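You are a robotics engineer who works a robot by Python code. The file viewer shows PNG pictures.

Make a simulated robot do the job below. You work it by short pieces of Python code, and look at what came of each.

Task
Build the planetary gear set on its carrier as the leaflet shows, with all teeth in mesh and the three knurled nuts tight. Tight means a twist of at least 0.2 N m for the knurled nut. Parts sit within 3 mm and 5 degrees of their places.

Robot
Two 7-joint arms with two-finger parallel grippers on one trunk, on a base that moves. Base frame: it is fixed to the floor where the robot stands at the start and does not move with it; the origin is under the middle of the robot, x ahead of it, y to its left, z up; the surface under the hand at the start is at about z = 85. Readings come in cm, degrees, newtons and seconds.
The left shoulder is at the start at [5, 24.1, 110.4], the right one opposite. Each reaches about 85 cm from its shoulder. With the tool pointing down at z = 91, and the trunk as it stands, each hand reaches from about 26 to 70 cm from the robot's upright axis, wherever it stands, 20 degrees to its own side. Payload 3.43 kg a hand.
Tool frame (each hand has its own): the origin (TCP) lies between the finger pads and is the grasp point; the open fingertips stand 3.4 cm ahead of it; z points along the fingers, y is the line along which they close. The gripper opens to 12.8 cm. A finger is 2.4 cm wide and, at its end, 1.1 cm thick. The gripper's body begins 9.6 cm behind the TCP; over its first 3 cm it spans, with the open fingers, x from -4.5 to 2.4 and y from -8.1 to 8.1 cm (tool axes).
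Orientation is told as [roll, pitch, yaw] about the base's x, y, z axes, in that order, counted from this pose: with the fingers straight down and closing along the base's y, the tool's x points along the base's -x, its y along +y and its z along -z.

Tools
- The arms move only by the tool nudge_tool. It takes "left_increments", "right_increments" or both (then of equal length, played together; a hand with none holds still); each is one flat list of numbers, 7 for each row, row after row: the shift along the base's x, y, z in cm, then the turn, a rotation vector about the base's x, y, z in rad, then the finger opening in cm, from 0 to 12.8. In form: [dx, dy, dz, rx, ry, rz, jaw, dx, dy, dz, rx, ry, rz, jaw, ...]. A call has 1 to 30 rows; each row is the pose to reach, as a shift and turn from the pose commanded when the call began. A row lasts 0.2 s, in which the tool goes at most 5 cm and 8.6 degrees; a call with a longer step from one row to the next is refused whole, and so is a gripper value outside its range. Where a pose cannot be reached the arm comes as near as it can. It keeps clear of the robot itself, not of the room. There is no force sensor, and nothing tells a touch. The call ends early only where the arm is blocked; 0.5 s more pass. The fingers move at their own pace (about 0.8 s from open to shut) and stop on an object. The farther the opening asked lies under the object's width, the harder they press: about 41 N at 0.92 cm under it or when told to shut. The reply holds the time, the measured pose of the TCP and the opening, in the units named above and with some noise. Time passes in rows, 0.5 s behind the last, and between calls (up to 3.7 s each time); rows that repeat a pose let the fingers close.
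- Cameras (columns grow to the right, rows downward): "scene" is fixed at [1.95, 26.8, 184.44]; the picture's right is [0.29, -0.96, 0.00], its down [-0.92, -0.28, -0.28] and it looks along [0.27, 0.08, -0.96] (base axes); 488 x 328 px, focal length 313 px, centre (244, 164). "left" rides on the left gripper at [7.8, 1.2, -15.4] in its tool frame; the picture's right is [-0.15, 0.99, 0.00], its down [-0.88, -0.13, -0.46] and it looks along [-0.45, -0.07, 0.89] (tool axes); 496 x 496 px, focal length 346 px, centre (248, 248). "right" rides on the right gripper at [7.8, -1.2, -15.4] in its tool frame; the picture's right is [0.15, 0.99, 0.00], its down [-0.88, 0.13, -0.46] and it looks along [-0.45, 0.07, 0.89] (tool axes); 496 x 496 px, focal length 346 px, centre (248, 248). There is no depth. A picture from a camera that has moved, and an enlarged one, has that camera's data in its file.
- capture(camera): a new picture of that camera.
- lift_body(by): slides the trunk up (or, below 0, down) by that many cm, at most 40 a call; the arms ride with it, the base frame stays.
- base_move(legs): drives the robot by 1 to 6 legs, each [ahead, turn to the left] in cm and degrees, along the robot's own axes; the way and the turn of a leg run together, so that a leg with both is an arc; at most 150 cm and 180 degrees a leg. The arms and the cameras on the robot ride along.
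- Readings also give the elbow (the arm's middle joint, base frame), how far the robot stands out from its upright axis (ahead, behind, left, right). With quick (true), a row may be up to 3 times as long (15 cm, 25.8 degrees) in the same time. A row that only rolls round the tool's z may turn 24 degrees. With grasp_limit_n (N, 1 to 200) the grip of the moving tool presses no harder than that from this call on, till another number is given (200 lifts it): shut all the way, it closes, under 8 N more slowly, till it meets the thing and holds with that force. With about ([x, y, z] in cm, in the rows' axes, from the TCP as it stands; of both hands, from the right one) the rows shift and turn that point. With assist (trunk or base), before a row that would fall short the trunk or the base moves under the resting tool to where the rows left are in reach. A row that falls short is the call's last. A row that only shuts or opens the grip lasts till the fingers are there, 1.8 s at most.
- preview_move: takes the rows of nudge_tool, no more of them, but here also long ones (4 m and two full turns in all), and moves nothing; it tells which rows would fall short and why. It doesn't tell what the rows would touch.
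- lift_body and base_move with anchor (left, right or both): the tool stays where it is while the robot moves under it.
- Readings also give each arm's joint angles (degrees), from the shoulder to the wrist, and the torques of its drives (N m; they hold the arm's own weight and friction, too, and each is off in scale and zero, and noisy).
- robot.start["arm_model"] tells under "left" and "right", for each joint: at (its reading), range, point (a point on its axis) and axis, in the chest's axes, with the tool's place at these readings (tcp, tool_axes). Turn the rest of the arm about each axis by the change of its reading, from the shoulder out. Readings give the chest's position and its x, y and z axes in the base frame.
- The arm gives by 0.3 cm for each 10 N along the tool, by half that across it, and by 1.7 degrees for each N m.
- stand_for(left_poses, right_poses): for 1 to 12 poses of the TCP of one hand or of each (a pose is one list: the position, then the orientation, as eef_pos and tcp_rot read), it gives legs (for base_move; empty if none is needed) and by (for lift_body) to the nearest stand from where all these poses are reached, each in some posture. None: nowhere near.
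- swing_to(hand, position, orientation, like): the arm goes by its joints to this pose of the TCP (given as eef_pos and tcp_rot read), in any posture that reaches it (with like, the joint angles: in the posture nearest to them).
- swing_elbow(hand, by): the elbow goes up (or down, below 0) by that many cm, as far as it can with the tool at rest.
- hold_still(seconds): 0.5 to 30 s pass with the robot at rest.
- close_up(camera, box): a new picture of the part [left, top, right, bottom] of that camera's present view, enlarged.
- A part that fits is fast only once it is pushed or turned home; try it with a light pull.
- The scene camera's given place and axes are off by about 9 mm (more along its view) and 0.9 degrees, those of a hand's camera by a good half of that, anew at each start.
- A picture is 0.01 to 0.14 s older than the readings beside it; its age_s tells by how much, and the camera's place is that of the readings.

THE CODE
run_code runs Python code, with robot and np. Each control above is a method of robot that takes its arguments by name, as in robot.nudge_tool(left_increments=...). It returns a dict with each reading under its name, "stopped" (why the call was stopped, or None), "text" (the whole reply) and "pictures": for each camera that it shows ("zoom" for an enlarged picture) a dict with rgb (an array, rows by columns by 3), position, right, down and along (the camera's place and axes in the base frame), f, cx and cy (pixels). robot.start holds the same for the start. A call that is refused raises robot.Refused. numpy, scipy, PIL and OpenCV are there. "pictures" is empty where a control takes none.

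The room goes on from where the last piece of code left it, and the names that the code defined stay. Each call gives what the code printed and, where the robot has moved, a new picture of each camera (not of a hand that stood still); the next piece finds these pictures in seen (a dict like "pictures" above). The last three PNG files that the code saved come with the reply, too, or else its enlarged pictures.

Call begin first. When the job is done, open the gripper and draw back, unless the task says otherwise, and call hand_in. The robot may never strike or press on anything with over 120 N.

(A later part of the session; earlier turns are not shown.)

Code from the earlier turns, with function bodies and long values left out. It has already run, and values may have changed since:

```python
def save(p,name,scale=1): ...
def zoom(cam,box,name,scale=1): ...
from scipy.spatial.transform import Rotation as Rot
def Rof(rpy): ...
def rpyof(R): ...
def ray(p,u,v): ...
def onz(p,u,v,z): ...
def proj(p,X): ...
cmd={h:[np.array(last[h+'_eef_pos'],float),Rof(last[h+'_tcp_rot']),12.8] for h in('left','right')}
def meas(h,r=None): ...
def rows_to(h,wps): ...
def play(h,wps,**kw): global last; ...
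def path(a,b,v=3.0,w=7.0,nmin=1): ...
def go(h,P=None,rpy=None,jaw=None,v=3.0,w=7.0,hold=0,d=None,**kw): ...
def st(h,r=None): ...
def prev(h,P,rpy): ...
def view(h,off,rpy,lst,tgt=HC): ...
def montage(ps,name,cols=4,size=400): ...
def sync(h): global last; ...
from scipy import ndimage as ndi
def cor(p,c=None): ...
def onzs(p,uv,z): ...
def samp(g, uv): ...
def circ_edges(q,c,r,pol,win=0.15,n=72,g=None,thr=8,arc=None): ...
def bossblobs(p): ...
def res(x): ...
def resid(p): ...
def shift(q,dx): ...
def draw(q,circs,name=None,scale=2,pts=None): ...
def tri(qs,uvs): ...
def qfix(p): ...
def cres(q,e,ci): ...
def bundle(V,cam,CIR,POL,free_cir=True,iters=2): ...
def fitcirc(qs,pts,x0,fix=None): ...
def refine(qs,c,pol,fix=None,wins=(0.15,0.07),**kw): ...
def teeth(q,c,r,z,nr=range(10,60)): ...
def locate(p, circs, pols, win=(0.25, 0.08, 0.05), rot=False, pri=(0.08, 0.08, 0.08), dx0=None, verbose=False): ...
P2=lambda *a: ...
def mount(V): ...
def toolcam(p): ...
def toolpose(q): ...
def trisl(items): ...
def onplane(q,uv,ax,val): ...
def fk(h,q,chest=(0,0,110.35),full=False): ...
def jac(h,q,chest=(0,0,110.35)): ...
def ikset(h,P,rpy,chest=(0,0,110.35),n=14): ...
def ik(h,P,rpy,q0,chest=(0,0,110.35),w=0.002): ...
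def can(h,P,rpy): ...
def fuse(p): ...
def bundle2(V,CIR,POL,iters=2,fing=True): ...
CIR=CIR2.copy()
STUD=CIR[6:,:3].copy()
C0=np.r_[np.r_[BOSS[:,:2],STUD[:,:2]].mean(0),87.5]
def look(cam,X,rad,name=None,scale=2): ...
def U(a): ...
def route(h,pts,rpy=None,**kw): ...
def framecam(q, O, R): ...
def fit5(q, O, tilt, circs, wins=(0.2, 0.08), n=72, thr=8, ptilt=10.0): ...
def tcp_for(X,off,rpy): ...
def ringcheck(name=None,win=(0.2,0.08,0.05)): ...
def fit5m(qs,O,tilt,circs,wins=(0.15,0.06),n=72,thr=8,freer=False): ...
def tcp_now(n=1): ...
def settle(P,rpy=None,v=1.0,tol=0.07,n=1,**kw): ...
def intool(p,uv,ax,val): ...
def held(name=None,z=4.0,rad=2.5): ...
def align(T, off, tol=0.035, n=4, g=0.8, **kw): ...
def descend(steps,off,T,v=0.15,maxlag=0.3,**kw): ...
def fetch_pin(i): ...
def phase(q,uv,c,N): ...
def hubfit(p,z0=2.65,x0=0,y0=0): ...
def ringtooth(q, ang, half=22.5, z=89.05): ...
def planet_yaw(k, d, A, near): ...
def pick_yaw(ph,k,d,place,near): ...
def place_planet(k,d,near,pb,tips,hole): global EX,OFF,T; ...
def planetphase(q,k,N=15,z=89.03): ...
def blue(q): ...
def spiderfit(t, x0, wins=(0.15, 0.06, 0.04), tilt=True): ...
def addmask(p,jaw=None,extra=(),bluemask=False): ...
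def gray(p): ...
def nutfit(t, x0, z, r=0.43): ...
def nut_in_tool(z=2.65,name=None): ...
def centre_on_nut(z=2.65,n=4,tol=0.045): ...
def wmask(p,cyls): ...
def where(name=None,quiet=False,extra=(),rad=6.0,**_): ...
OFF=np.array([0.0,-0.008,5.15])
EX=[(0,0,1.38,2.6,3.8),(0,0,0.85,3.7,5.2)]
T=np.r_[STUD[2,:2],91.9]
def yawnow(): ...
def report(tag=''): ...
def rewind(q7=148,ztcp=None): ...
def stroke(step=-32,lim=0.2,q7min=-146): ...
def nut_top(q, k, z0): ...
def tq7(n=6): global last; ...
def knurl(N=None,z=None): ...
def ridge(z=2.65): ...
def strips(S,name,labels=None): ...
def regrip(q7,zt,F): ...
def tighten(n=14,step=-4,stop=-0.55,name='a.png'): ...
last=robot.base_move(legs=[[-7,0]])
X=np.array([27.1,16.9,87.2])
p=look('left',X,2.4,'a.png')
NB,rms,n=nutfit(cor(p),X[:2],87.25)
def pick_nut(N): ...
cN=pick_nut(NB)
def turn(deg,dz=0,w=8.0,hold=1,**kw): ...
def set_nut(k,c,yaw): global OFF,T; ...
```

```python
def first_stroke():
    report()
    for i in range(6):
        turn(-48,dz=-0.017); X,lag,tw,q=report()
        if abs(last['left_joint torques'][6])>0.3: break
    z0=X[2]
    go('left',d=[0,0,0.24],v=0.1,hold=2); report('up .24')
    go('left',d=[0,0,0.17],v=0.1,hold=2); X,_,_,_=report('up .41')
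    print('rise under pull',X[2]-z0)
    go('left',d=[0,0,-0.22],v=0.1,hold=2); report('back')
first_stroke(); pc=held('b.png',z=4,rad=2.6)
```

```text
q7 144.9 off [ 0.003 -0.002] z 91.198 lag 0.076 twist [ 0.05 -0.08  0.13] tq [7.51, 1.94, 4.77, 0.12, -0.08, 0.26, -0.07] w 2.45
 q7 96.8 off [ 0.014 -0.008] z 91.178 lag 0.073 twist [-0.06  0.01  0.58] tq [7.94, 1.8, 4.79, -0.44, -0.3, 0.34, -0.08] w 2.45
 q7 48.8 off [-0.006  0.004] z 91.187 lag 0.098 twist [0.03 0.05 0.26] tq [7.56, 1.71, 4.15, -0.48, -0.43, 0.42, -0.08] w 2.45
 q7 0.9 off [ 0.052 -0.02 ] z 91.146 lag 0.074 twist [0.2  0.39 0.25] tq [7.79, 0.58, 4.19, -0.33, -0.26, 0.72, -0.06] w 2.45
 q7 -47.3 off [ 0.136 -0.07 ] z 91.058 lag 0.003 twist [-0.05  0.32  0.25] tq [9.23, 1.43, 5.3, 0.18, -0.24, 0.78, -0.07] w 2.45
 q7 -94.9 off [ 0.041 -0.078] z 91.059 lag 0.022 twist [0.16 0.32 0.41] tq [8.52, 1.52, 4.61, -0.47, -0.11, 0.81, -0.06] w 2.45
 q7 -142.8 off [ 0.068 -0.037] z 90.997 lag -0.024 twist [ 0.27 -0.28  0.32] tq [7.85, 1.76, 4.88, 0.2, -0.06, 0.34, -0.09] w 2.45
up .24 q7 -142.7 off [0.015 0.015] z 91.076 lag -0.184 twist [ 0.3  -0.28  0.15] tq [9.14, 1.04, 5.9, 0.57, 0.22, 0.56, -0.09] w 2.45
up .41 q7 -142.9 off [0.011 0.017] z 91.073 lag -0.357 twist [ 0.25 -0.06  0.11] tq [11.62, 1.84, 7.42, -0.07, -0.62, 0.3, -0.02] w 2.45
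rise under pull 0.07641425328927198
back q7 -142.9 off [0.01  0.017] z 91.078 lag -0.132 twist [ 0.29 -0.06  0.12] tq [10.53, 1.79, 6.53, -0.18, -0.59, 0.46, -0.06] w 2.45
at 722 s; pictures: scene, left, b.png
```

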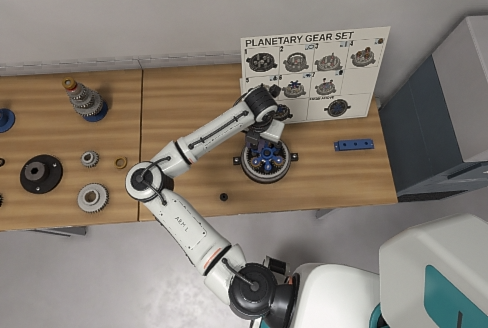

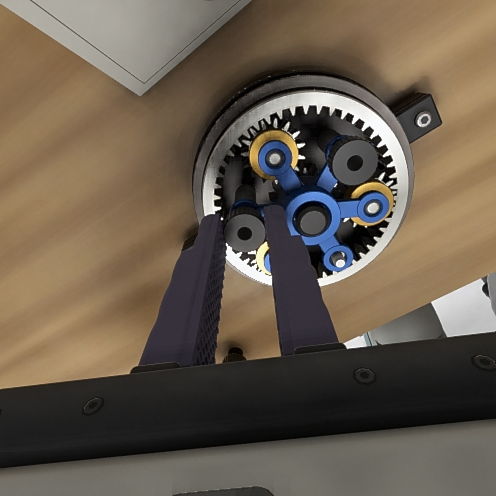

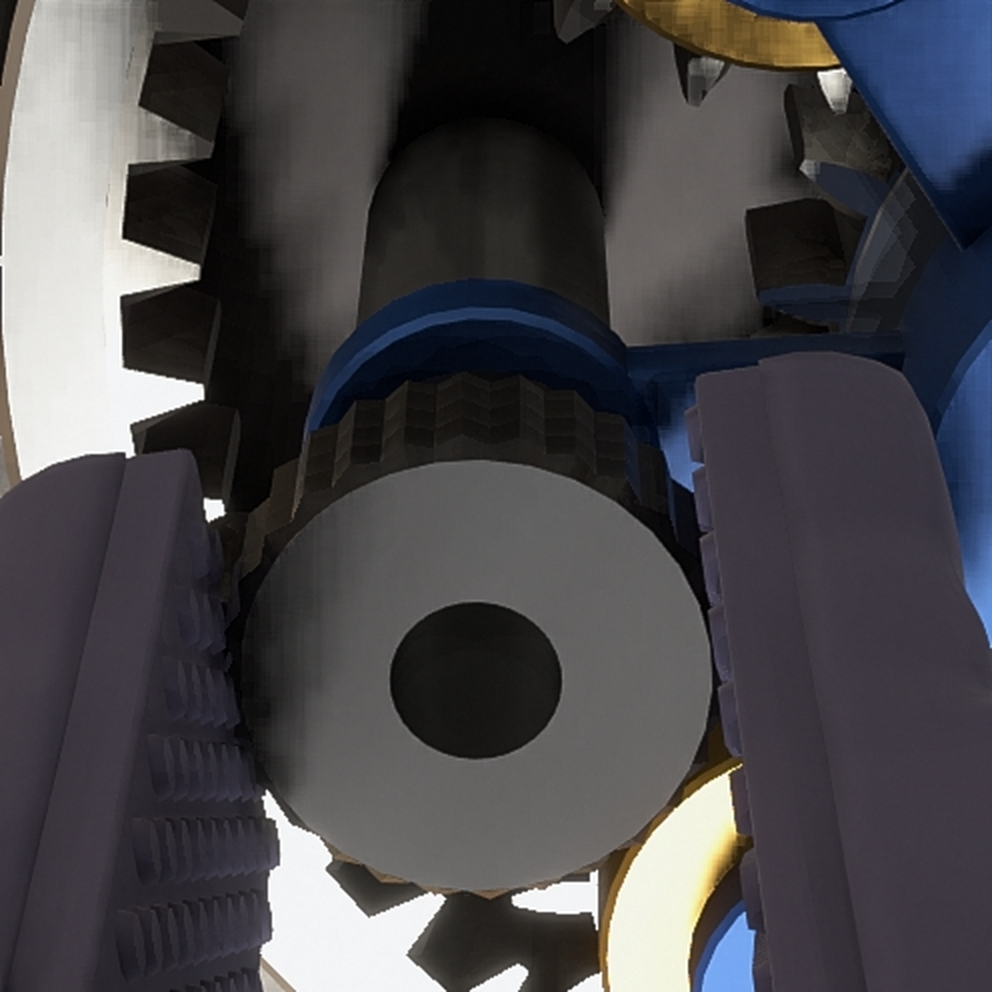

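```python
def stroke(step=-32,lim=0.18,q7min=-146):
    tq=[]
    while last['left_joint angles'][6]+step>q7min-5:
        turn(step,dz=step/360*0.125,hold=0); a=last['left_joint torques'][6]; tq.append(a)
        if a<-lim: print('  tq',tq); report('  rise'); return True
    print('  tq',tq); report('  end'); return False
def run_down(k,zt,nmax=6):
    global OFF
    OFF=np.array([0.0,-0.008,5.15])
    for n in range(nmax):
        X,lag,tw,q=rewind(ztcp=zt); print('nut top',nut_top(q,k,93.3)); done=stroke(); zt=max(zt-0.1,95.72)
        if done: break
    return done
print(run_down(1,96.13)); pc=held('b.png',z=4,rad=2.6)
```

```text
rewound, err [0.008 0.021 0.056]
gripped q7 148.0 off [ 0.006 -0.019] z 90.928 lag -0.241 twist [ 0.18 -0.06  0.03] tq [9.51, 2.64, 5.67, 0.02, 0.01, -0.03, 0.01] w 2.51
nut top 93.54000000000038
  tq [0.01, -0.01, -0.01, -0.08, -0.04, -0.08, -0.07, -0.06, -0.08]
  end q7 -139.8 off [ 0.02  -0.005] z 90.836 lag -0.233 twist [0.25 0.03 0.54] tq [10.49, 0.53, 6.34, 1.06, 0.87, 0.24, -0.08] w 2.51
rewound, err [ 0.029  0.005 -0.03 ]
gripped q7 147.3 off [-0.002  0.001] z 90.902 lag -0.158 twist [-0.16 -0.07 -0.07] tq [9.35, 2.69, 5.34, 0.18, 0.01, -0.12, -0.01] w 2.49
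nut top 93.43000000000032
  tq [-0.08, -0.06, -0.01, -0.03, -0.03, -0.11, -0.07, -0.08, -0.08]
  end q7 -140.7 off [-0.085  0.011] z 90.820 lag -0.140 twist [ 0.12  0.05 -0.3 ] tq [10.29, 2.61, 6.5, -0.6, -0.76, 0.5, -0.08] w 2.46
rewound, err [ 0.06   0.06  -0.063]
gripped q7 148.3 off [ 0.019 -0.036] z 90.845 lag -0.201 twist [ 0.25 -0.27  0.09] tq [8.67, 2.54, 5.03, 0.74, 0.52, -0.35, -0.02] w 2.53
nut top 93.33000000000027
  tq [-0.07, -0.02, -0.06, -0.07, -0.1, -0.08, -0.06, -0.09, -0.05]
  end q7 -139.4 off [ 0.088 -0.039] z 90.734 lag -0.212 twist [ 0.44 -0.42  0.4 ] tq [8.38, 1.42, 5.42, 1.76, 1.01, -0.01, -0.05] w 2.53
rewound, err [0.093 0.061 0.074]
gripped q7 147.3 off [ 0.008 -0.026] z 90.608 lag -0.173 twist [-0.07 -0.2  -0.03] tq [8.7, 2.51, 5.0, 0.96, 0.61, -0.39, 0.03] w 2.46
nut top 93.24000000000022
  tq [-0.03, -0.06, -0.06, -0.07, -0.05, -0.1, 0.05, 0.01, -0.13]
  end q7 -140.4 off [0.098 0.007] z 90.556 lag -0.125 twist [ 0.19 -0.22  0.38] tq [10.2, 2.66, 7.07, 1.13, 0.47, -0.31, -0.13] w 2.46
rewound, err [-0.04   0.035  0.03 ]
gripped q7 147.7 off [ 0.015 -0.039] z 90.555 lag -0.133 twist [-0.15 -0.16  0.2 ] tq [9.57, 2.69, 5.89, 0.28, -0.01, -0.05, -0.04] w 2.51
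nut top 93.15000000000018
  tq [-0.1, -0.25]
  rise q7 84.1 off [0.012 0.006] z 90.554 lag -0.112 twist [0.21 0.16 1.04] tq [9.9, 1.31, 5.77, -0.35, -0.52, 0.9, -0.25] w 2.45
True
at 816 s; pictures: scene, left, b.png
```

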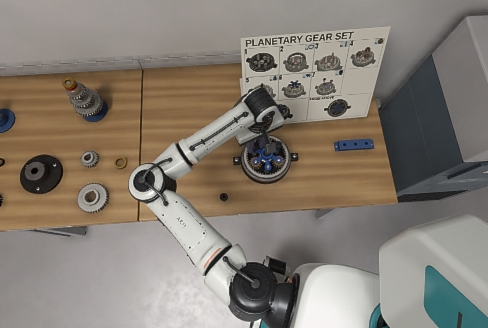

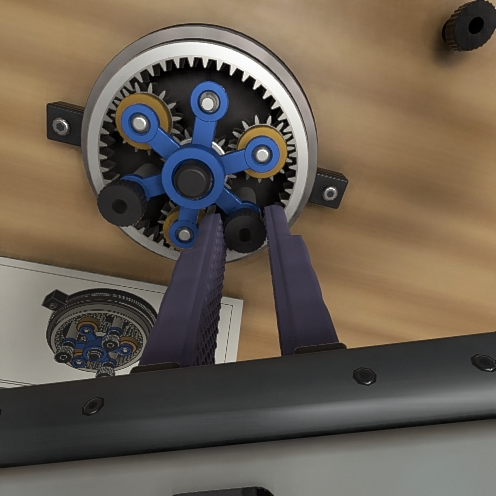

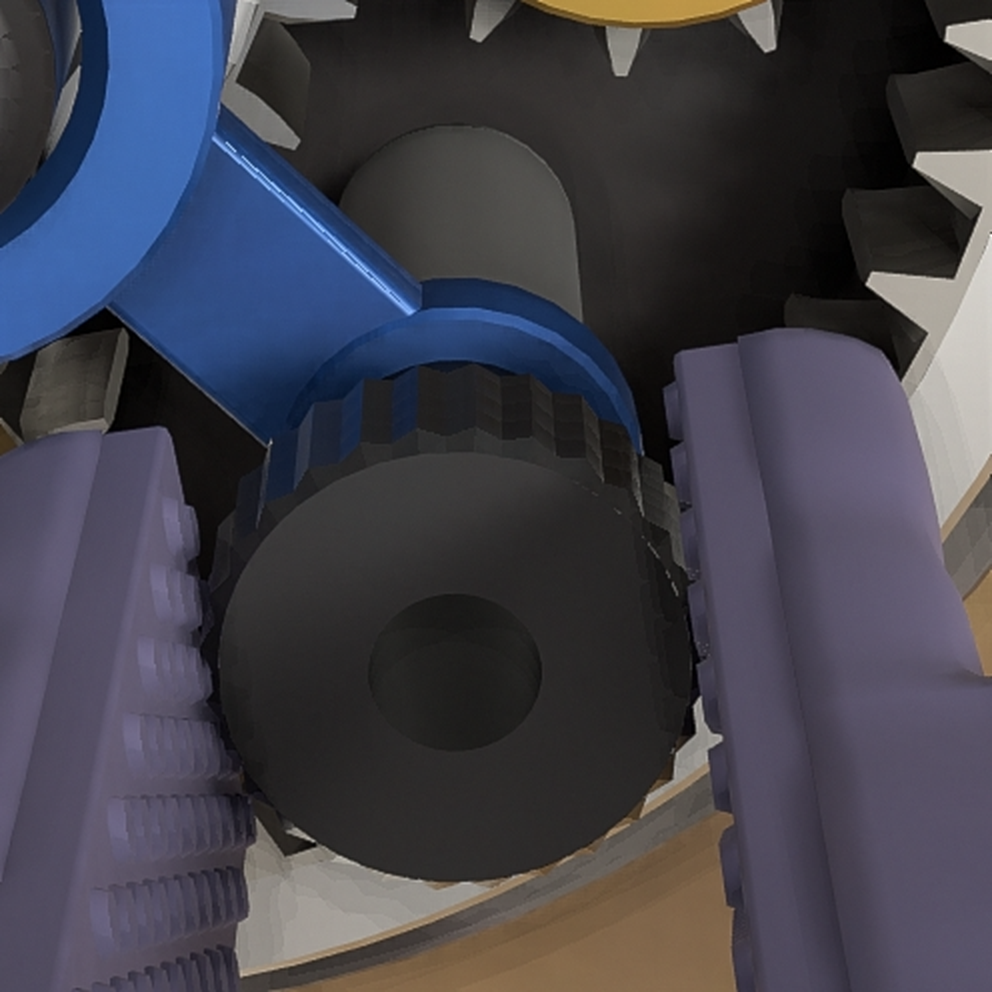

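```python
def tighten(n=24,step=-4,stop=-0.43,name='a.png'):
    s_,c=ridge(); S=[s_]; A_=[]
    for i in range(n):
        turn(step,hold=0); a=last['left_joint torques'][6]; A_.append(a); s_,c=ridge(); S.append(s_)
        A,B=[np.diff(x[15:65].astype(float).mean((0,2))) for x in S[-2:]]; A,B=ndi.gaussian_filter1d(abs(A),2),ndi.gaussian_filter1d(abs(B),2); A-=A.mean(); B-=B.mean()
        sh=max(range(-8,34),key=lambda k:(A[40:440]*B[40-k:440-k]).sum())/6
        print('tq',a,'q7',last['left_joint angles'][6],'w',last['left_gripper_width'],c[:2],'slip deg %.1f'%sh)
        if len(A_)>=3 and np.mean(A_[-3:])<stop or a<-0.6: break
    strips(S[-12:],name)
X,lag,tw,q=regrip(100,95.68,200); print('nut top',nut_top(q,1,93.1)); tighten()
```

```text
rewound, err [-0.042  0.005  0.007]
gripped q7 100.5 off [0.004 0.022] z 90.524 lag -0.113 twist [-0.13  0.12  0.09] tq [9.72, 1.72, 5.83, -0.01, -0.06, 0.23, -0.04] w 2.49
nut top 93.14000000000027
tq -0.29 q7 96.8 w 2.49 [-0.021 -0.021] slip deg 0.0
tq -0.28 q7 93.1 w 2.49 [-0.021 -0.02 ] slip deg 0.2
tq -0.2 q7 89.0 w 2.49 [-0.064 -0.016] slip deg 3.3
tq -0.16 q7 84.6 w 2.45 [-0.03  -0.017] slip deg 4.0
tq -0.13 q7 80.5 w 2.43 [-0.043 -0.017] slip deg 3.8
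tq -0.3 q7 76.8 w 2.42 [-0.056 -0.017] slip deg 3.0
tq -0.32 q7 73.1 w 2.42 [-0.065 -0.013] slip deg 0.8
tq -0.32 q7 69.2 w 2.42 [-0.061 -0.013] slip deg 0.3
tq -0.31 q7 65.4 w 2.42 [-0.059 -0.014] slip deg 0.3
tq -0.34 q7 61.3 w 2.42 [-0.063 -0.014] slip deg 0.5
tq -0.32 q7 57.4 w 2.42 [-0.063 -0.014] slip deg 0.2
tq -0.35 q7 53.1 w 2.42 [-0.061 -0.016] slip deg 0.2
tq -0.4 q7 49.3 w 2.42 [-0.059 -0.016] slip deg 0.0
tq -0.41 q7 45.2 w 2.42 [-0.059 -0.015] slip deg 0.2
tq -0.39 q7 41.4 w 2.42 [-0.059 -0.017] slip deg 0.0
tq -0.38 q7 37.2 w 2.42 [-0.058 -0.016] slip deg 0.3
tq -0.42 q7 33.5 w 2.43 [-0.062 -0.014] slip deg 0.3
tq -0.4 q7 29.3 w 2.43 [-0.075 -0.016] slip deg 0.5
tq -0.46 q7 25.4 w 2.43 [-0.08  -0.016] slip deg 0.7
tq -0.49 q7 21.3 w 2.43 [-0.078 -0.015] slip deg 0.2
at 833 s; pictures: scene, left, a.png
```

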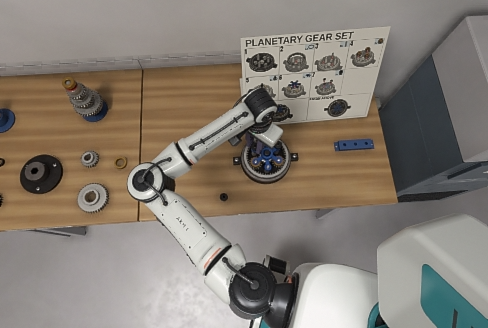

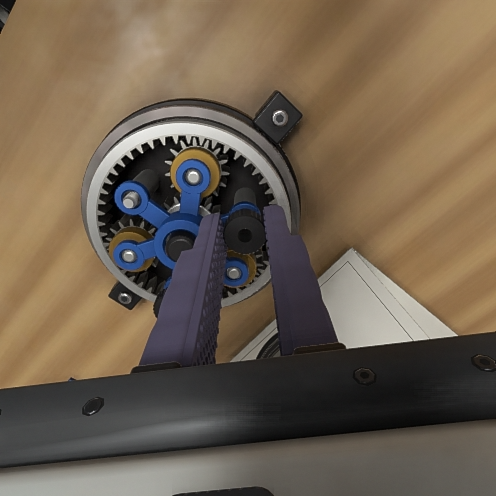

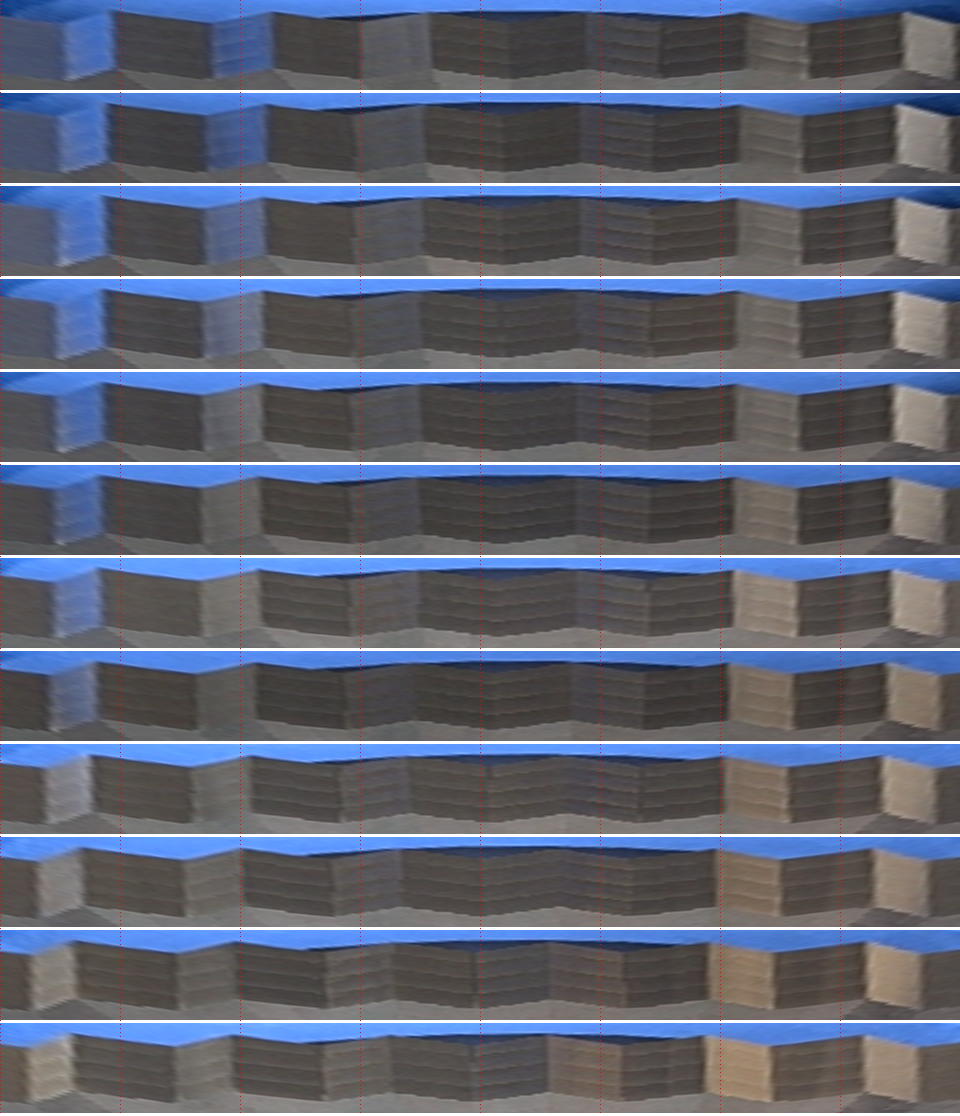

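```python
go('left',jaw=3.3,hold=4); go('left',d=[0,0,4.5],v=1); NUTS=[2,1]
X=np.array([19.7,38.2,87.2])
route('left',[[25,37,100]],[0,0,20],w=8,jaw=4.2); route('left',[[19.7,38.2,94]],hold=3); st('left')
p=look('left',X,2.4,'a.png'); NA,rms,n=nutfit(cor(p),X[:2],87.25); print(NA,n)
```

```text
left t 838.4 pos [19.61 38.04 94.02] rot [0.2, -0.1, 20.1] err [-0.09 -0.16  0.02] [ 0.22 -0.03  0.1 ] w 4.23 q [66.5, 100.2, -69.3, 137.8, 90.8, -85.4, 58.3]
[19.316 38.423 87.25   0.437] [72]
at 838 s; pictures: scene, left, a.png
```

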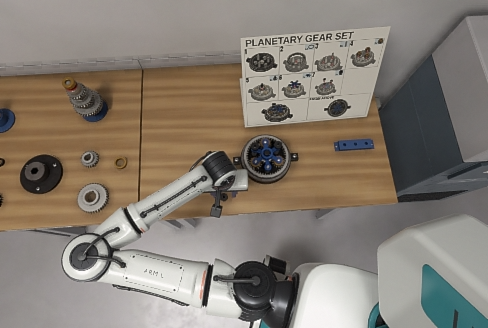

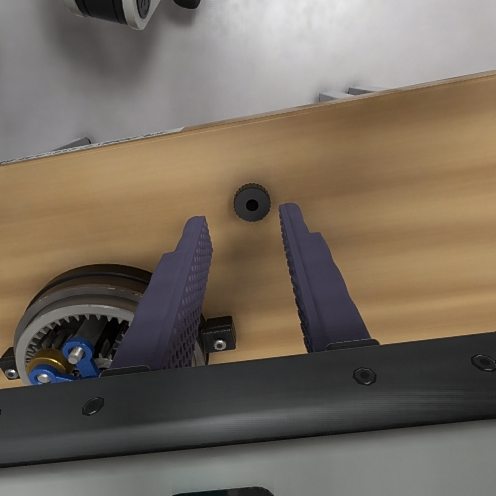

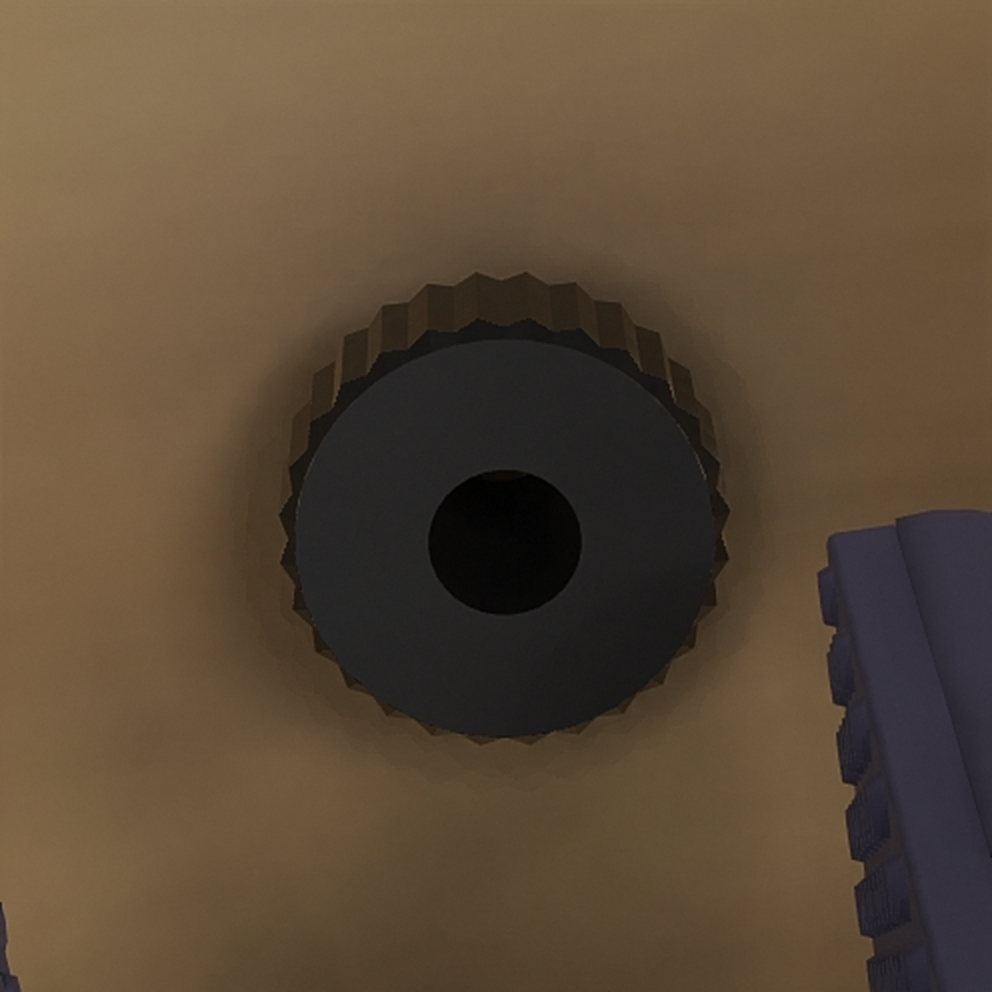

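```python
print(can('left',[NA[0],NA[1],89.9],[0,0,20])); cN=pick_nut(NA)
```

```text
True
settled err [-0.119  0.044  0.094] tilt [ 0.12 -0.11 20.02]
settled err [-0.01  -0.078  0.081] tilt [ 0.12 -0.12 20.05]
nut in tool [-0.018  0.076  2.65   0.433] [72] top r 1.189 z by size 2.96
nut in tool [-0.021 -0.03   2.65   0.433] [72] top r 1.189 z by size 2.94
left t 846.7 pos [19.34 38.55 90.03] rot [0.2, -0.1, 20.1] err [ 0.052 -0.003 -0.037] [ 0.22 -0.03  0.1 ] w 2.46 q [61.5, 100.5, -74.5, 137.4, 83.9, -77.8, 58.3]
nut in tool [-0.029 -0.002  2.65   0.433] [72] top r 1.189 z by size 2.93
nut in tool [-0.113 -0.015  2.835  0.439] [72] top r 1.203 z by size 2.90
w 2.46 zt 90.10508672039572
at 849 s; pictures: scene, left, b.png
```

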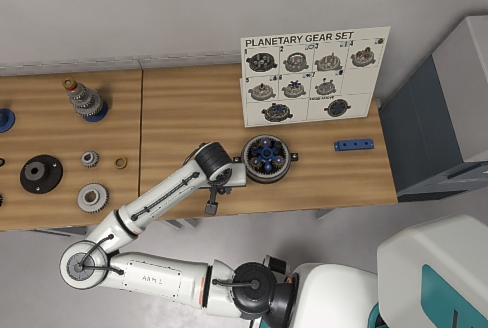

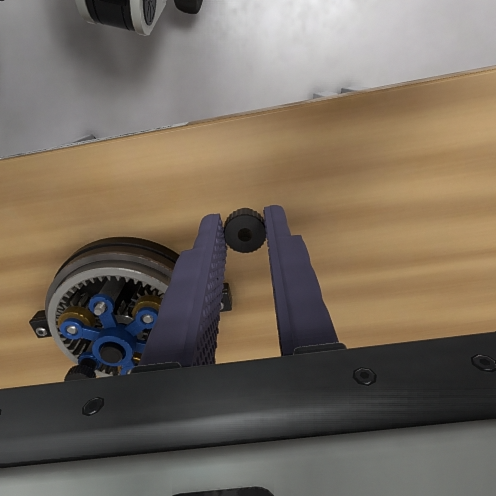

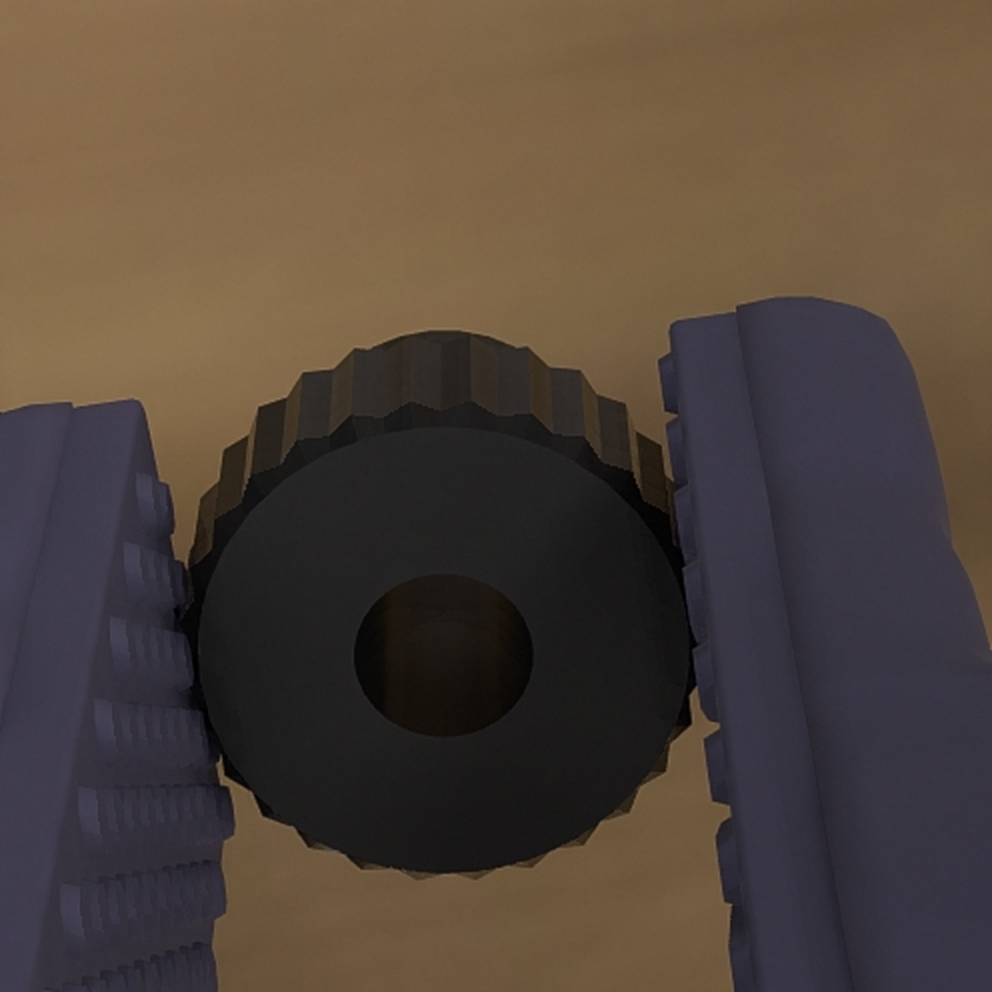

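```python
def set_nut(k,off,yaw):
    global OFF,T,EX
    OFF=np.array(off); EX=[(off[0],0,1.38,2.6,3.95),(off[0],0,0.85,3.7,5.35)]
    route('left',[[25,34,100.8],[STUD[k,0],STUD[k,1],100.8]],[0,0,yaw],v=2,w=8); st('left')
    turn(146-last['left_joint angles'][6])
    T=np.r_[STUD[k,:2],92.0]
    go('left',T-cmd['left'][1]@OFF,v=0.8,hold=3)
    align(T,OFF,n=2,g=0.7,tol=0.06,extra=EX,name='a.png')
    T[2]=91.65; go('left',d=[0,0,-0.3],hold=3)
    align(T,OFF,n=8,g=0.55,tol=0.05,extra=EX,quiet=True)
    descend([0.15,0.15,0.12,0.12,0.12,0.1,0.1],OFF,T,maxlag=0.17,quiet=True,extra=EX); return held('b.png',z=4,rad=2.6)
pc=set_nut(0,[-0.11,-0.012,5.26],75)
```

```text
left t 852.6 pos [ 32.06  27.95 100.65] rot [0.1, -0.1, 74.9] err [ 0.392 -0.077 -0.15 ] [ 0.12  0.07 -0.1 ] w 2.46 q [77.1, 61.7, -62.9, 118.7, 92.1, -106.7, 130.8]
locate [-0.061  0.037  0.108] [-0.003 -0.025  0.076] [36, 33, 36, 12] 0.3
true tcp [31.636 27.82  97.077] -cmd [-0.02  -0.096 -0.183] rpy [-0.   -0.15 90.17] q7 145.6
   err [0.02  0.083 0.183]
locate [ 0.009  0.02  -0.01 ] [-0.01  -0.031  0.066] [36, 27, 8, 36, 13] 0.32
true tcp [31.597 27.94  97.21 ] -cmd [-0.074 -0.034 -0.178] rpy [-0.   -0.12 90.2 ] q7 145.5
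   err [ 0.059 -0.035  0.05 ]
locate [-0.104  0.01   0.05 ] [-0.011 -0.023  0.085] [36, 25, 36, 12] 0.32
true tcp [31.638 27.833 97.289] -cmd [-0.074 -0.117 -0.134] rpy [ 0.04 -0.15 90.15] q7 145.6
   err [ 0.023  0.07  -0.029]
   err [ 0.02   0.073 -0.107]
   err [ 0.022  0.065 -0.077]
   err [-0.042 -0.068  0.039]
   err [-0.079  0.043  0.058]
   err [ 0.015  0.06  -0.028]
   err [ 0.015  0.069 -0.02 ]
   err [ 0.049 -0.03  -0.009]
   err [ 0.044 -0.021 -0.01 ]
   point [-0.027  0.011 91.495] lag -0.014 tq [8.72, 2.25, 5.14, -0.12, -0.05, -0.03, -0.01] w 2.46
   point [-0.031  0.013 91.462] lag 0.102 tq [8.75, 1.72, 5.04, 0.13, -0.04, -0.03, -0.06] w 2.46
   point [ 0.007 -0.069 91.282] lag 0.042 tq [8.55, 2.62, 5.36, 0.23, -0.07, 0.01, -0.05] w 2.46
   point [-0.008 -0.046 91.253] lag 0.134 tq [8.55, 2.39, 5.09, -0.12, -0.03, -0.03, 0.0] w 2.46
   point [-0.     0.    91.152] lag 0.152 tq [7.56, 2.36, 4.45, -0.09, -0.08, 0.2, -0.12] w 2.46
   point [-0.001 -0.001 91.156] lag 0.256 tq [7.68, 1.73, 3.86, 0.01, -0.02, 0.09, -0.02] w 2.46
at 867 s; pictures: scene, left, a.png, b.png
```

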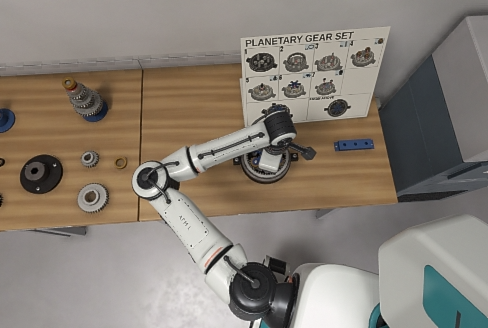

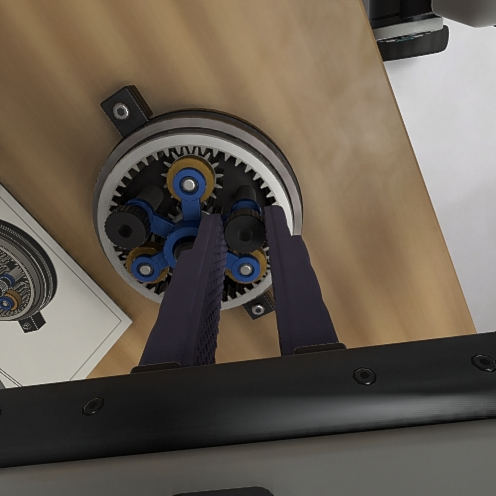

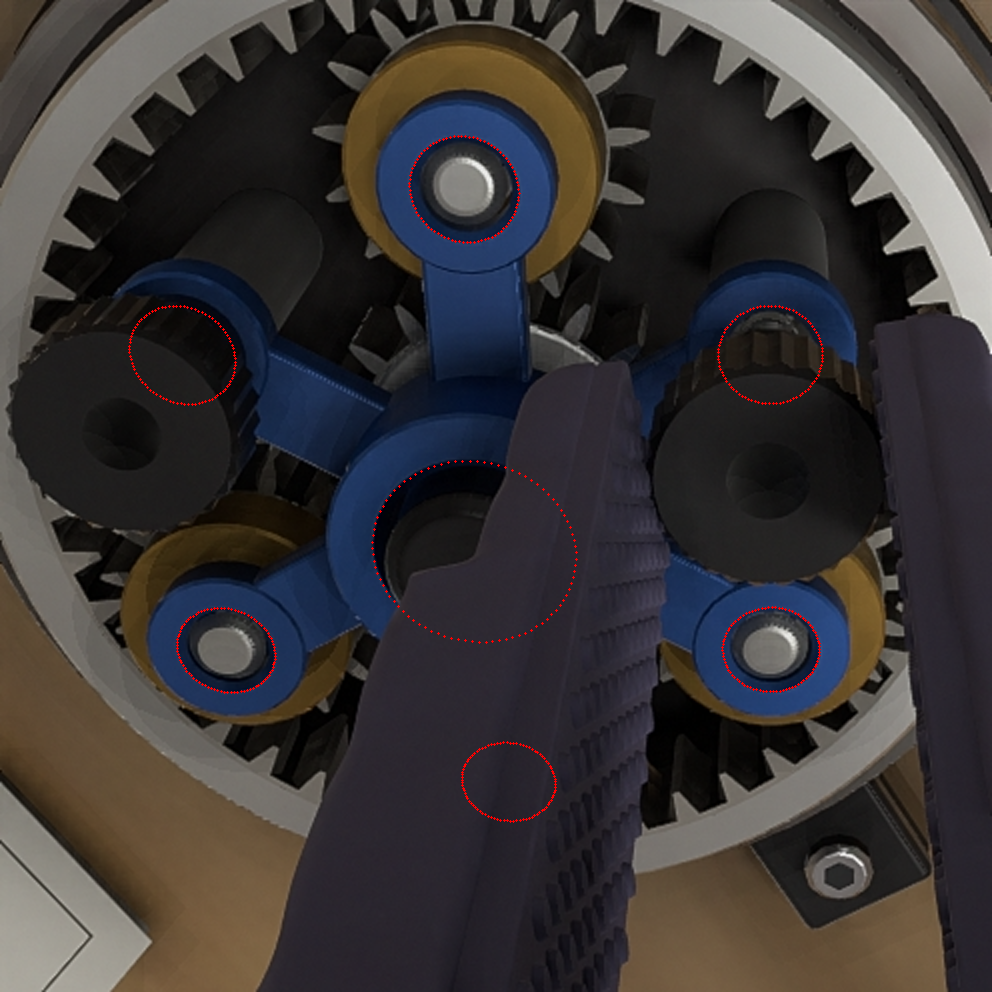

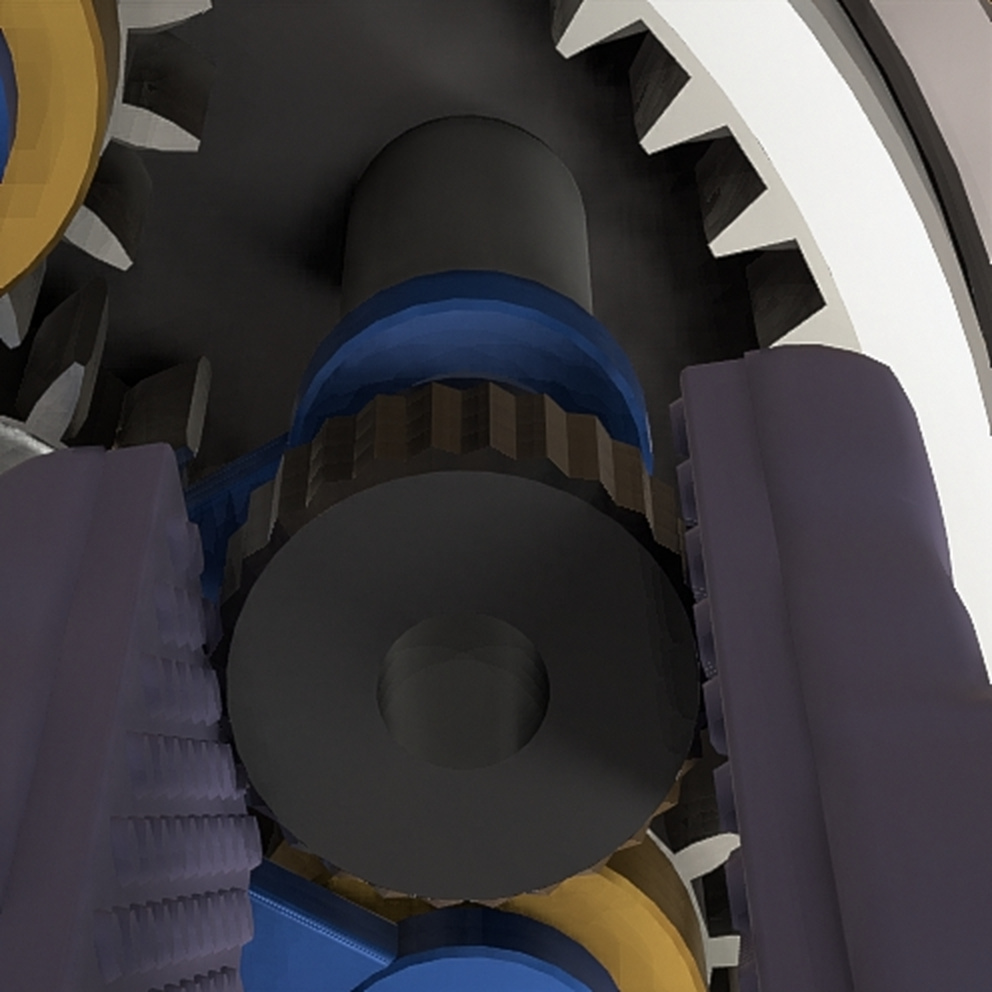

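```python
first_stroke(); pc=held('b.png',z=4,rad=2.6)
```

```text
q7 145.3 off [-0.001 -0.001] z 91.156 lag 0.133 twist [ 0.19 -0.03 -0.  ] tq [7.68, 1.73, 3.86, 0.01, -0.02, 0.09, -0.02] w 2.46
 q7 97.7 off [-0.005  0.018] z 91.214 lag 0.208 twist [-0.09 -0.09  0.3 ] tq [7.13, 2.11, 3.94, 0.12, -0.11, 0.07, -0.09] w 2.46
 q7 49.6 off [-0.017 -0.013] z 91.084 lag 0.095 twist [-0.09 -0.06  0.29] tq [6.36, 1.15, 3.66, -0.02, -0.2, 0.26, -0.08] w 2.46
 q7 1.4 off [ 0.002 -0.019] z 91.103 lag 0.130 twist [-0.14 -0.09  0.59] tq [7.16, 1.86, 4.22, -0.08, -0.09, 0.16, -0.06] w 2.46
 q7 -47.1 off [-0.087 -0.011] z 91.118 lag 0.163 twist [-0.17  0.05  0.14] tq [7.07, 1.26, 4.32, -0.2, -0.07, 0.06, -0.03] w 2.46
 q7 -94.8 off [-0.042  0.047] z 91.100 lag 0.162 twist [-0.01 -0.05  0.22] tq [6.39, 1.35, 3.42, -0.05, -0.14, 0.2, -0.09] w 2.46
 q7 -142.6 off [-0.036  0.05 ] z 91.014 lag 0.092 twist [ 0.11 -0.07  0.6 ] tq [7.3, 1.87, 4.11, -0.88, -0.65, 0.32, -0.05] w 2.46
up .24 q7 -142.6 off [-0.013 -0.006] z 91.038 lag -0.123 twist [-0.   -0.    0.35] tq [8.43, 2.03, 5.05, -0.84, -0.72, 0.15, -0.04] w 2.46
up .41 q7 -142.4 off [-0.013 -0.007] z 91.039 lag -0.292 twist [-0.03 -0.06  0.37] tq [10.41, 1.76, 6.86, -0.86, -0.22, -0.15, -0.08] w 2.46
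rise under pull 0.02497356762236791
back q7 -142.5 off [-0.013 -0.008] z 91.035 lag -0.076 twist [ 0.02 -0.1   0.37] tq [9.48, 1.85, 5.42, 0.16, -0.15, 0.0, -0.05] w 2.46
at 879 s; pictures: scene, left, b.png
```

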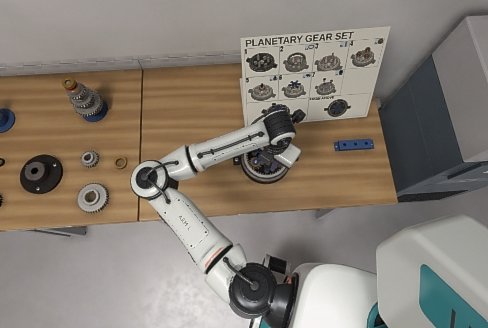

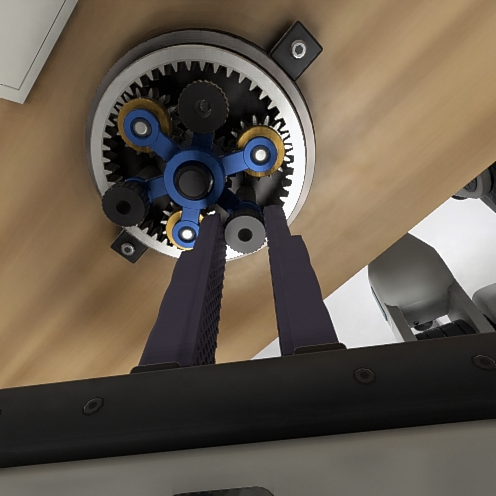

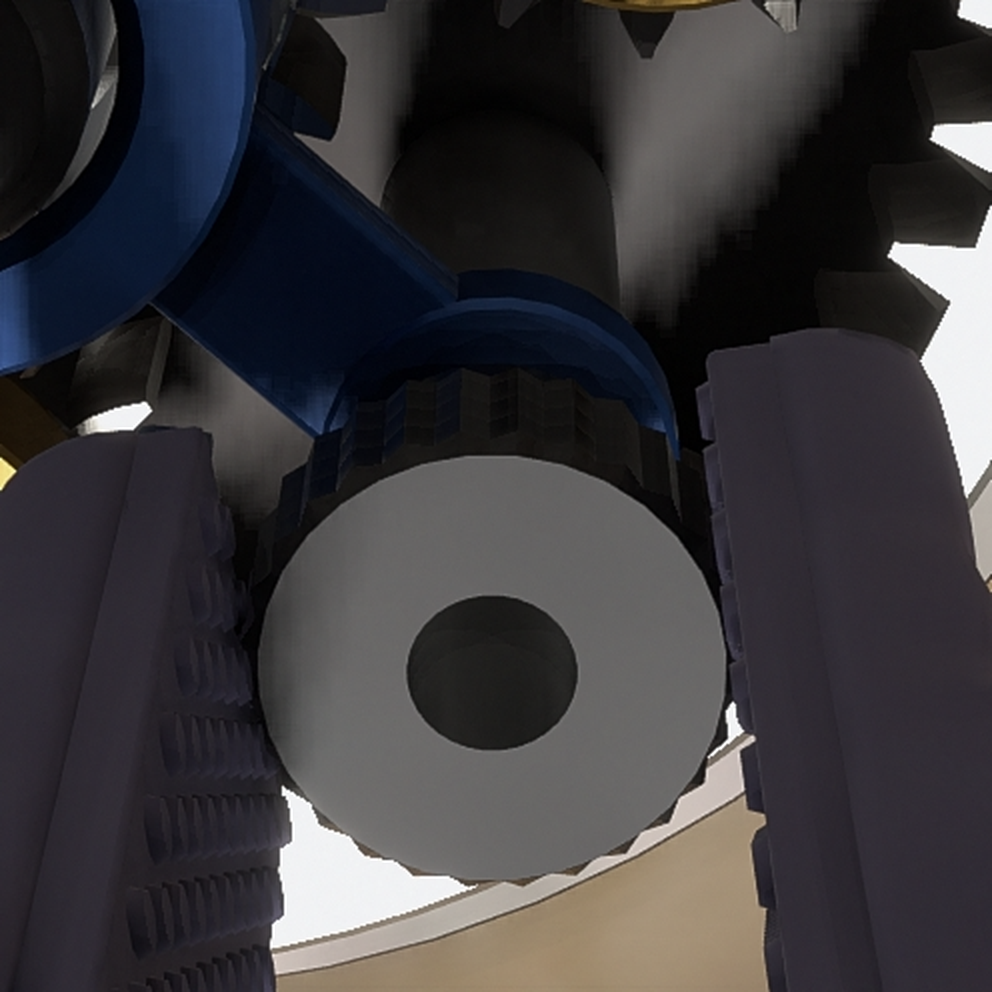

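```python
EX=[(0,0,1.42,2.5,3.9),(0,0,0.9,3.7,5.3)]
print(run_down(0,96.13)); pc=held('b.png',z=4,rad=2.6)
```

```text
rewound, err [-0.012  0.025  0.001]
gripped q7 147.8 off [-0.005 -0.025] z 90.973 lag -0.190 twist [-0.14 -0.04  0.16] tq [9.03, 2.02, 5.34, -0.22, -0.02, -0.04, -0.03] w 2.51
nut top 93.48000000000035
  tq [0.03, -0.07, -0.09, -0.03, 0.0, -0.11, -0.1, -0.08, -0.07]
  end q7 -140.0 off [-0.01   0.009] z 90.900 lag -0.163 twist [ 0.12 -0.27  0.52] tq [8.39, 1.61, 5.57, -0.27, 0.03, -0.08, -0.07] w 2.51
rewound, err [ 0.023 -0.02   0.076]
gripped q7 147.6 off [-0.005  0.024] z 90.812 lag -0.173 twist [ 0.07 -0.13  0.2 ] tq [8.85, 2.18, 5.18, 0.12, 0.0, -0.07, -0.04] w 2.49
nut top 93.36000000000028
  tq [-0.07, -0.07, -0.07, -0.06, -0.09, -0.08, -0.05, -0.04, -0.08]
  end q7 -140.4 off [0.061 0.002] z 90.744 lag -0.141 twist [-0.22 -0.39  0.23] tq [8.19, 1.77, 5.28, 0.67, 0.87, -0.98, -0.08] w 2.45
rewound, err [ 0.01  -0.019 -0.028]
gripped q7 147.9 off [-0.013  0.016] z 90.812 lag -0.099 twist [0.06 0.05 0.11] tq [8.55, 1.67, 5.35, 0.1, 0.05, -0.08, 0.0] w 2.5
nut top 93.28000000000024
  tq [-0.03, -0.09, -0.02, -0.08, -0.07, -0.09, -0.06, -0.08, -0.09]
  end q7 -140.1 off [-0.056  0.037] z 90.698 lag -0.112 twist [ 0.21 -0.01  0.2 ] tq [8.37, 1.55, 5.28, -0.42, 0.02, -0.02, -0.09] w 2.5
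rewound, err [ 0.008 -0.05   0.009]
gripped q7 147.9 off [-0.009  0.05 ] z 90.671 lag -0.035 twist [-0.   -0.06  0.11] tq [8.93, 2.07, 5.25, 0.14, 0.01, -0.04, -0.02] w 2.5
nut top 93.1900000000002
  tq [-0.05, -0.09, -0.1, -0.08, -0.1, -0.07, -0.06, -0.05, -0.13]
  end q7 -139.9 off [-0.159  0.079] z 90.547 lag -0.060 twist [0.19 0.34 0.43] tq [9.11, 0.67, 5.89, -0.84, -0.51, 0.43, -0.13] w 2.43
rewound, err [0.062 0.043 0.033]
gripped q7 147.6 off [-0.009 -0.046] z 90.554 lag -0.109 twist [ 0.02  0.02 -0.04] tq [8.71, 1.76, 5.12, -0.41, 0.06, -0.06, -0.05] w 2.54
nut top 93.09000000000015
  tq [-0.16, -0.21]
  rise q7 83.8 off [0.018 0.081] z 90.525 lag -0.116 twist [-0.06  0.02  0.26] tq [9.52, 2.42, 5.0, -0.13, 0.02, -0.84, -0.21] w 2.47
True
at 971 s; pictures: scene, left, b.png
```

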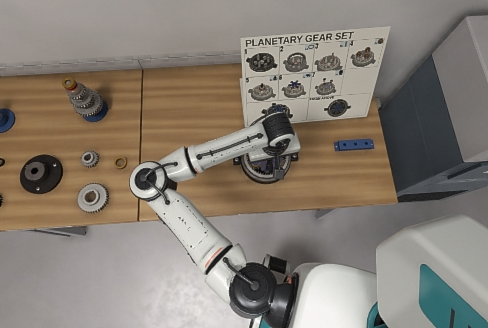

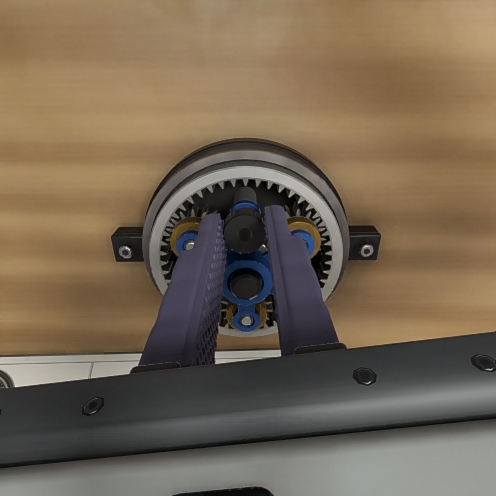

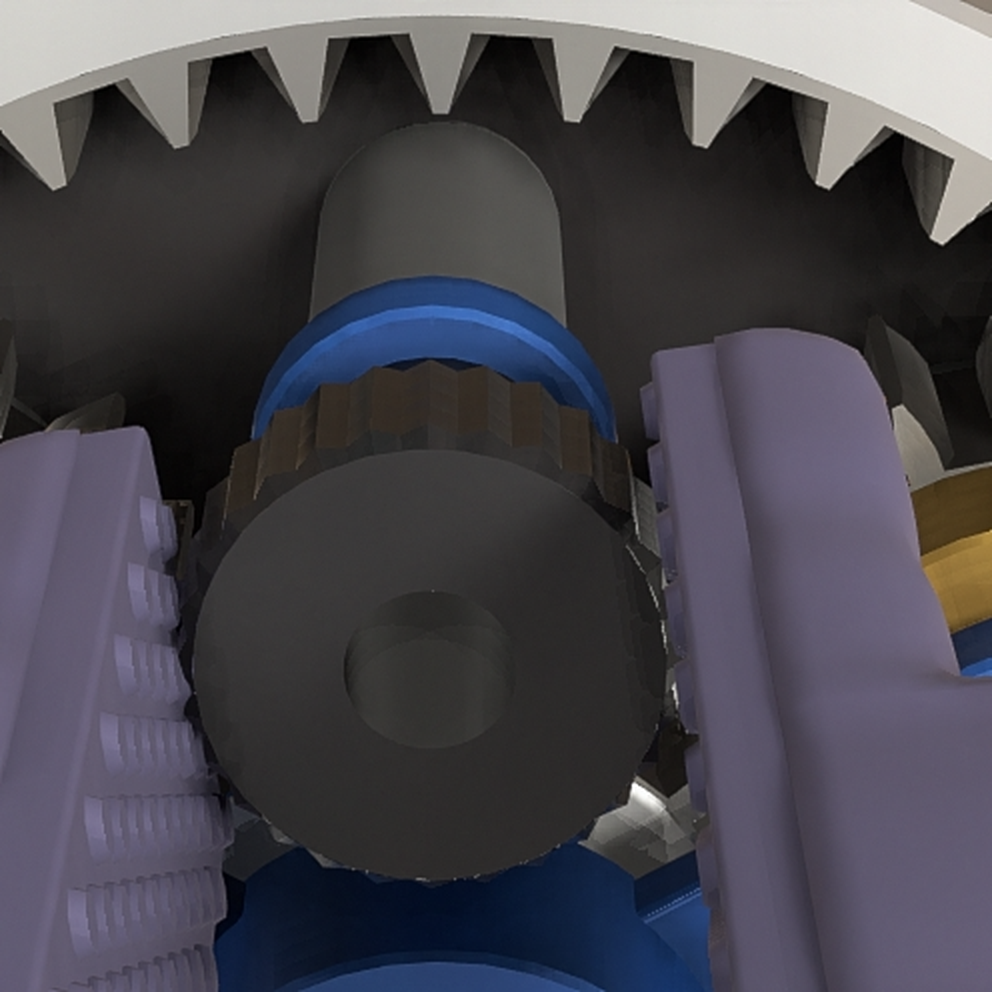

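```python
print(T, OFF, NUTS)
st('left')
```

```text
[31.668 28.027 91.65 ] [ 0.    -0.008  5.15 ] [2, 1]
left t 971.2 pos [31.74 28.06 95.71] rot [-0.1, 0.0, 28.7] err [ 0.082 -0.127 -0.082] [-0.09 -0.05  0.1 ] w 2.47 q [76.0, 64.1, -69.8, 120.3, 88.4, -99.4, 83.8]
at 971 s; pictures: none, as the robot has not moved
```

```python
X,lag,tw,q=regrip(100,95.68,200); print(nut_top(q,0,93.1)); tighten()
```

```text
rewound, err [0.009 0.009 0.026]
gripped q7 100.2 off [-0.016 -0.007] z 90.523 lag -0.016 twist [ 0.05 -0.02  0.08] tq [8.87, 1.6, 5.43, 0.21, 0.04, -0.02, -0.03] w 2.51
93.13000000000027
tq -0.26 q7 96.4 w 2.51 [-0.033 -0.023] slip deg 1.7
tq -0.19 q7 92.3 w 2.49 [-0.034 -0.023] slip deg 4.0
tq -0.12 q7 88.2 w 2.44 [-0.066 -0.025] slip deg 3.2
tq -0.26 q7 84.1 w 2.43 [-0.034 -0.028] slip deg 4.2
tq -0.29 q7 80.4 w 2.43 [-0.035 -0.023] slip deg 1.2
tq -0.28 q7 76.2 w 2.43 [-0.034 -0.025] slip deg 0.3
tq -0.32 q7 72.1 w 2.43 [-0.029 -0.024] slip deg 0.5
tq -0.34 q7 68.4 w 2.43 [-0.029 -0.026] slip deg 0.0
tq -0.34 q7 64.5 w 2.43 [-0.029 -0.025] slip deg 0.2
tq -0.37 q7 60.7 w 2.43 [-0.045 -0.023] slip deg 0.8
tq -0.35 q7 56.9 w 2.43 [-0.046 -0.024] slip deg 0.0
tq -0.41 q7 53.0 w 2.43 [-0.049 -0.024] slip deg 0.2
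tq -0.35 q7 48.8 w 2.43 [-0.05  -0.023] slip deg 0.5
tq -0.4 q7 44.6 w 2.43 [-0.055 -0.022] slip deg 0.3
tq -0.4 q7 40.9 w 2.44 [-0.054 -0.019] slip deg 0.3
tq -0.43 q7 36.4 w 2.44 [-0.058 -0.02 ] slip deg 0.2
tq -0.29 q7 32.5 w 2.44 [-0.059 -0.02 ] slip deg 0.5
tq -0.46 q7 28.9 w 2.44 [-0.061 -0.021] slip deg 0.0
tq -0.46 q7 24.6 w 2.44 [-0.064 -0.022] slip deg 0.2
tq -0.47 q7 20.7 w 2.44 [-0.07  -0.024] slip deg 0.3
at 988 s; pictures: scene, left, a.png
```

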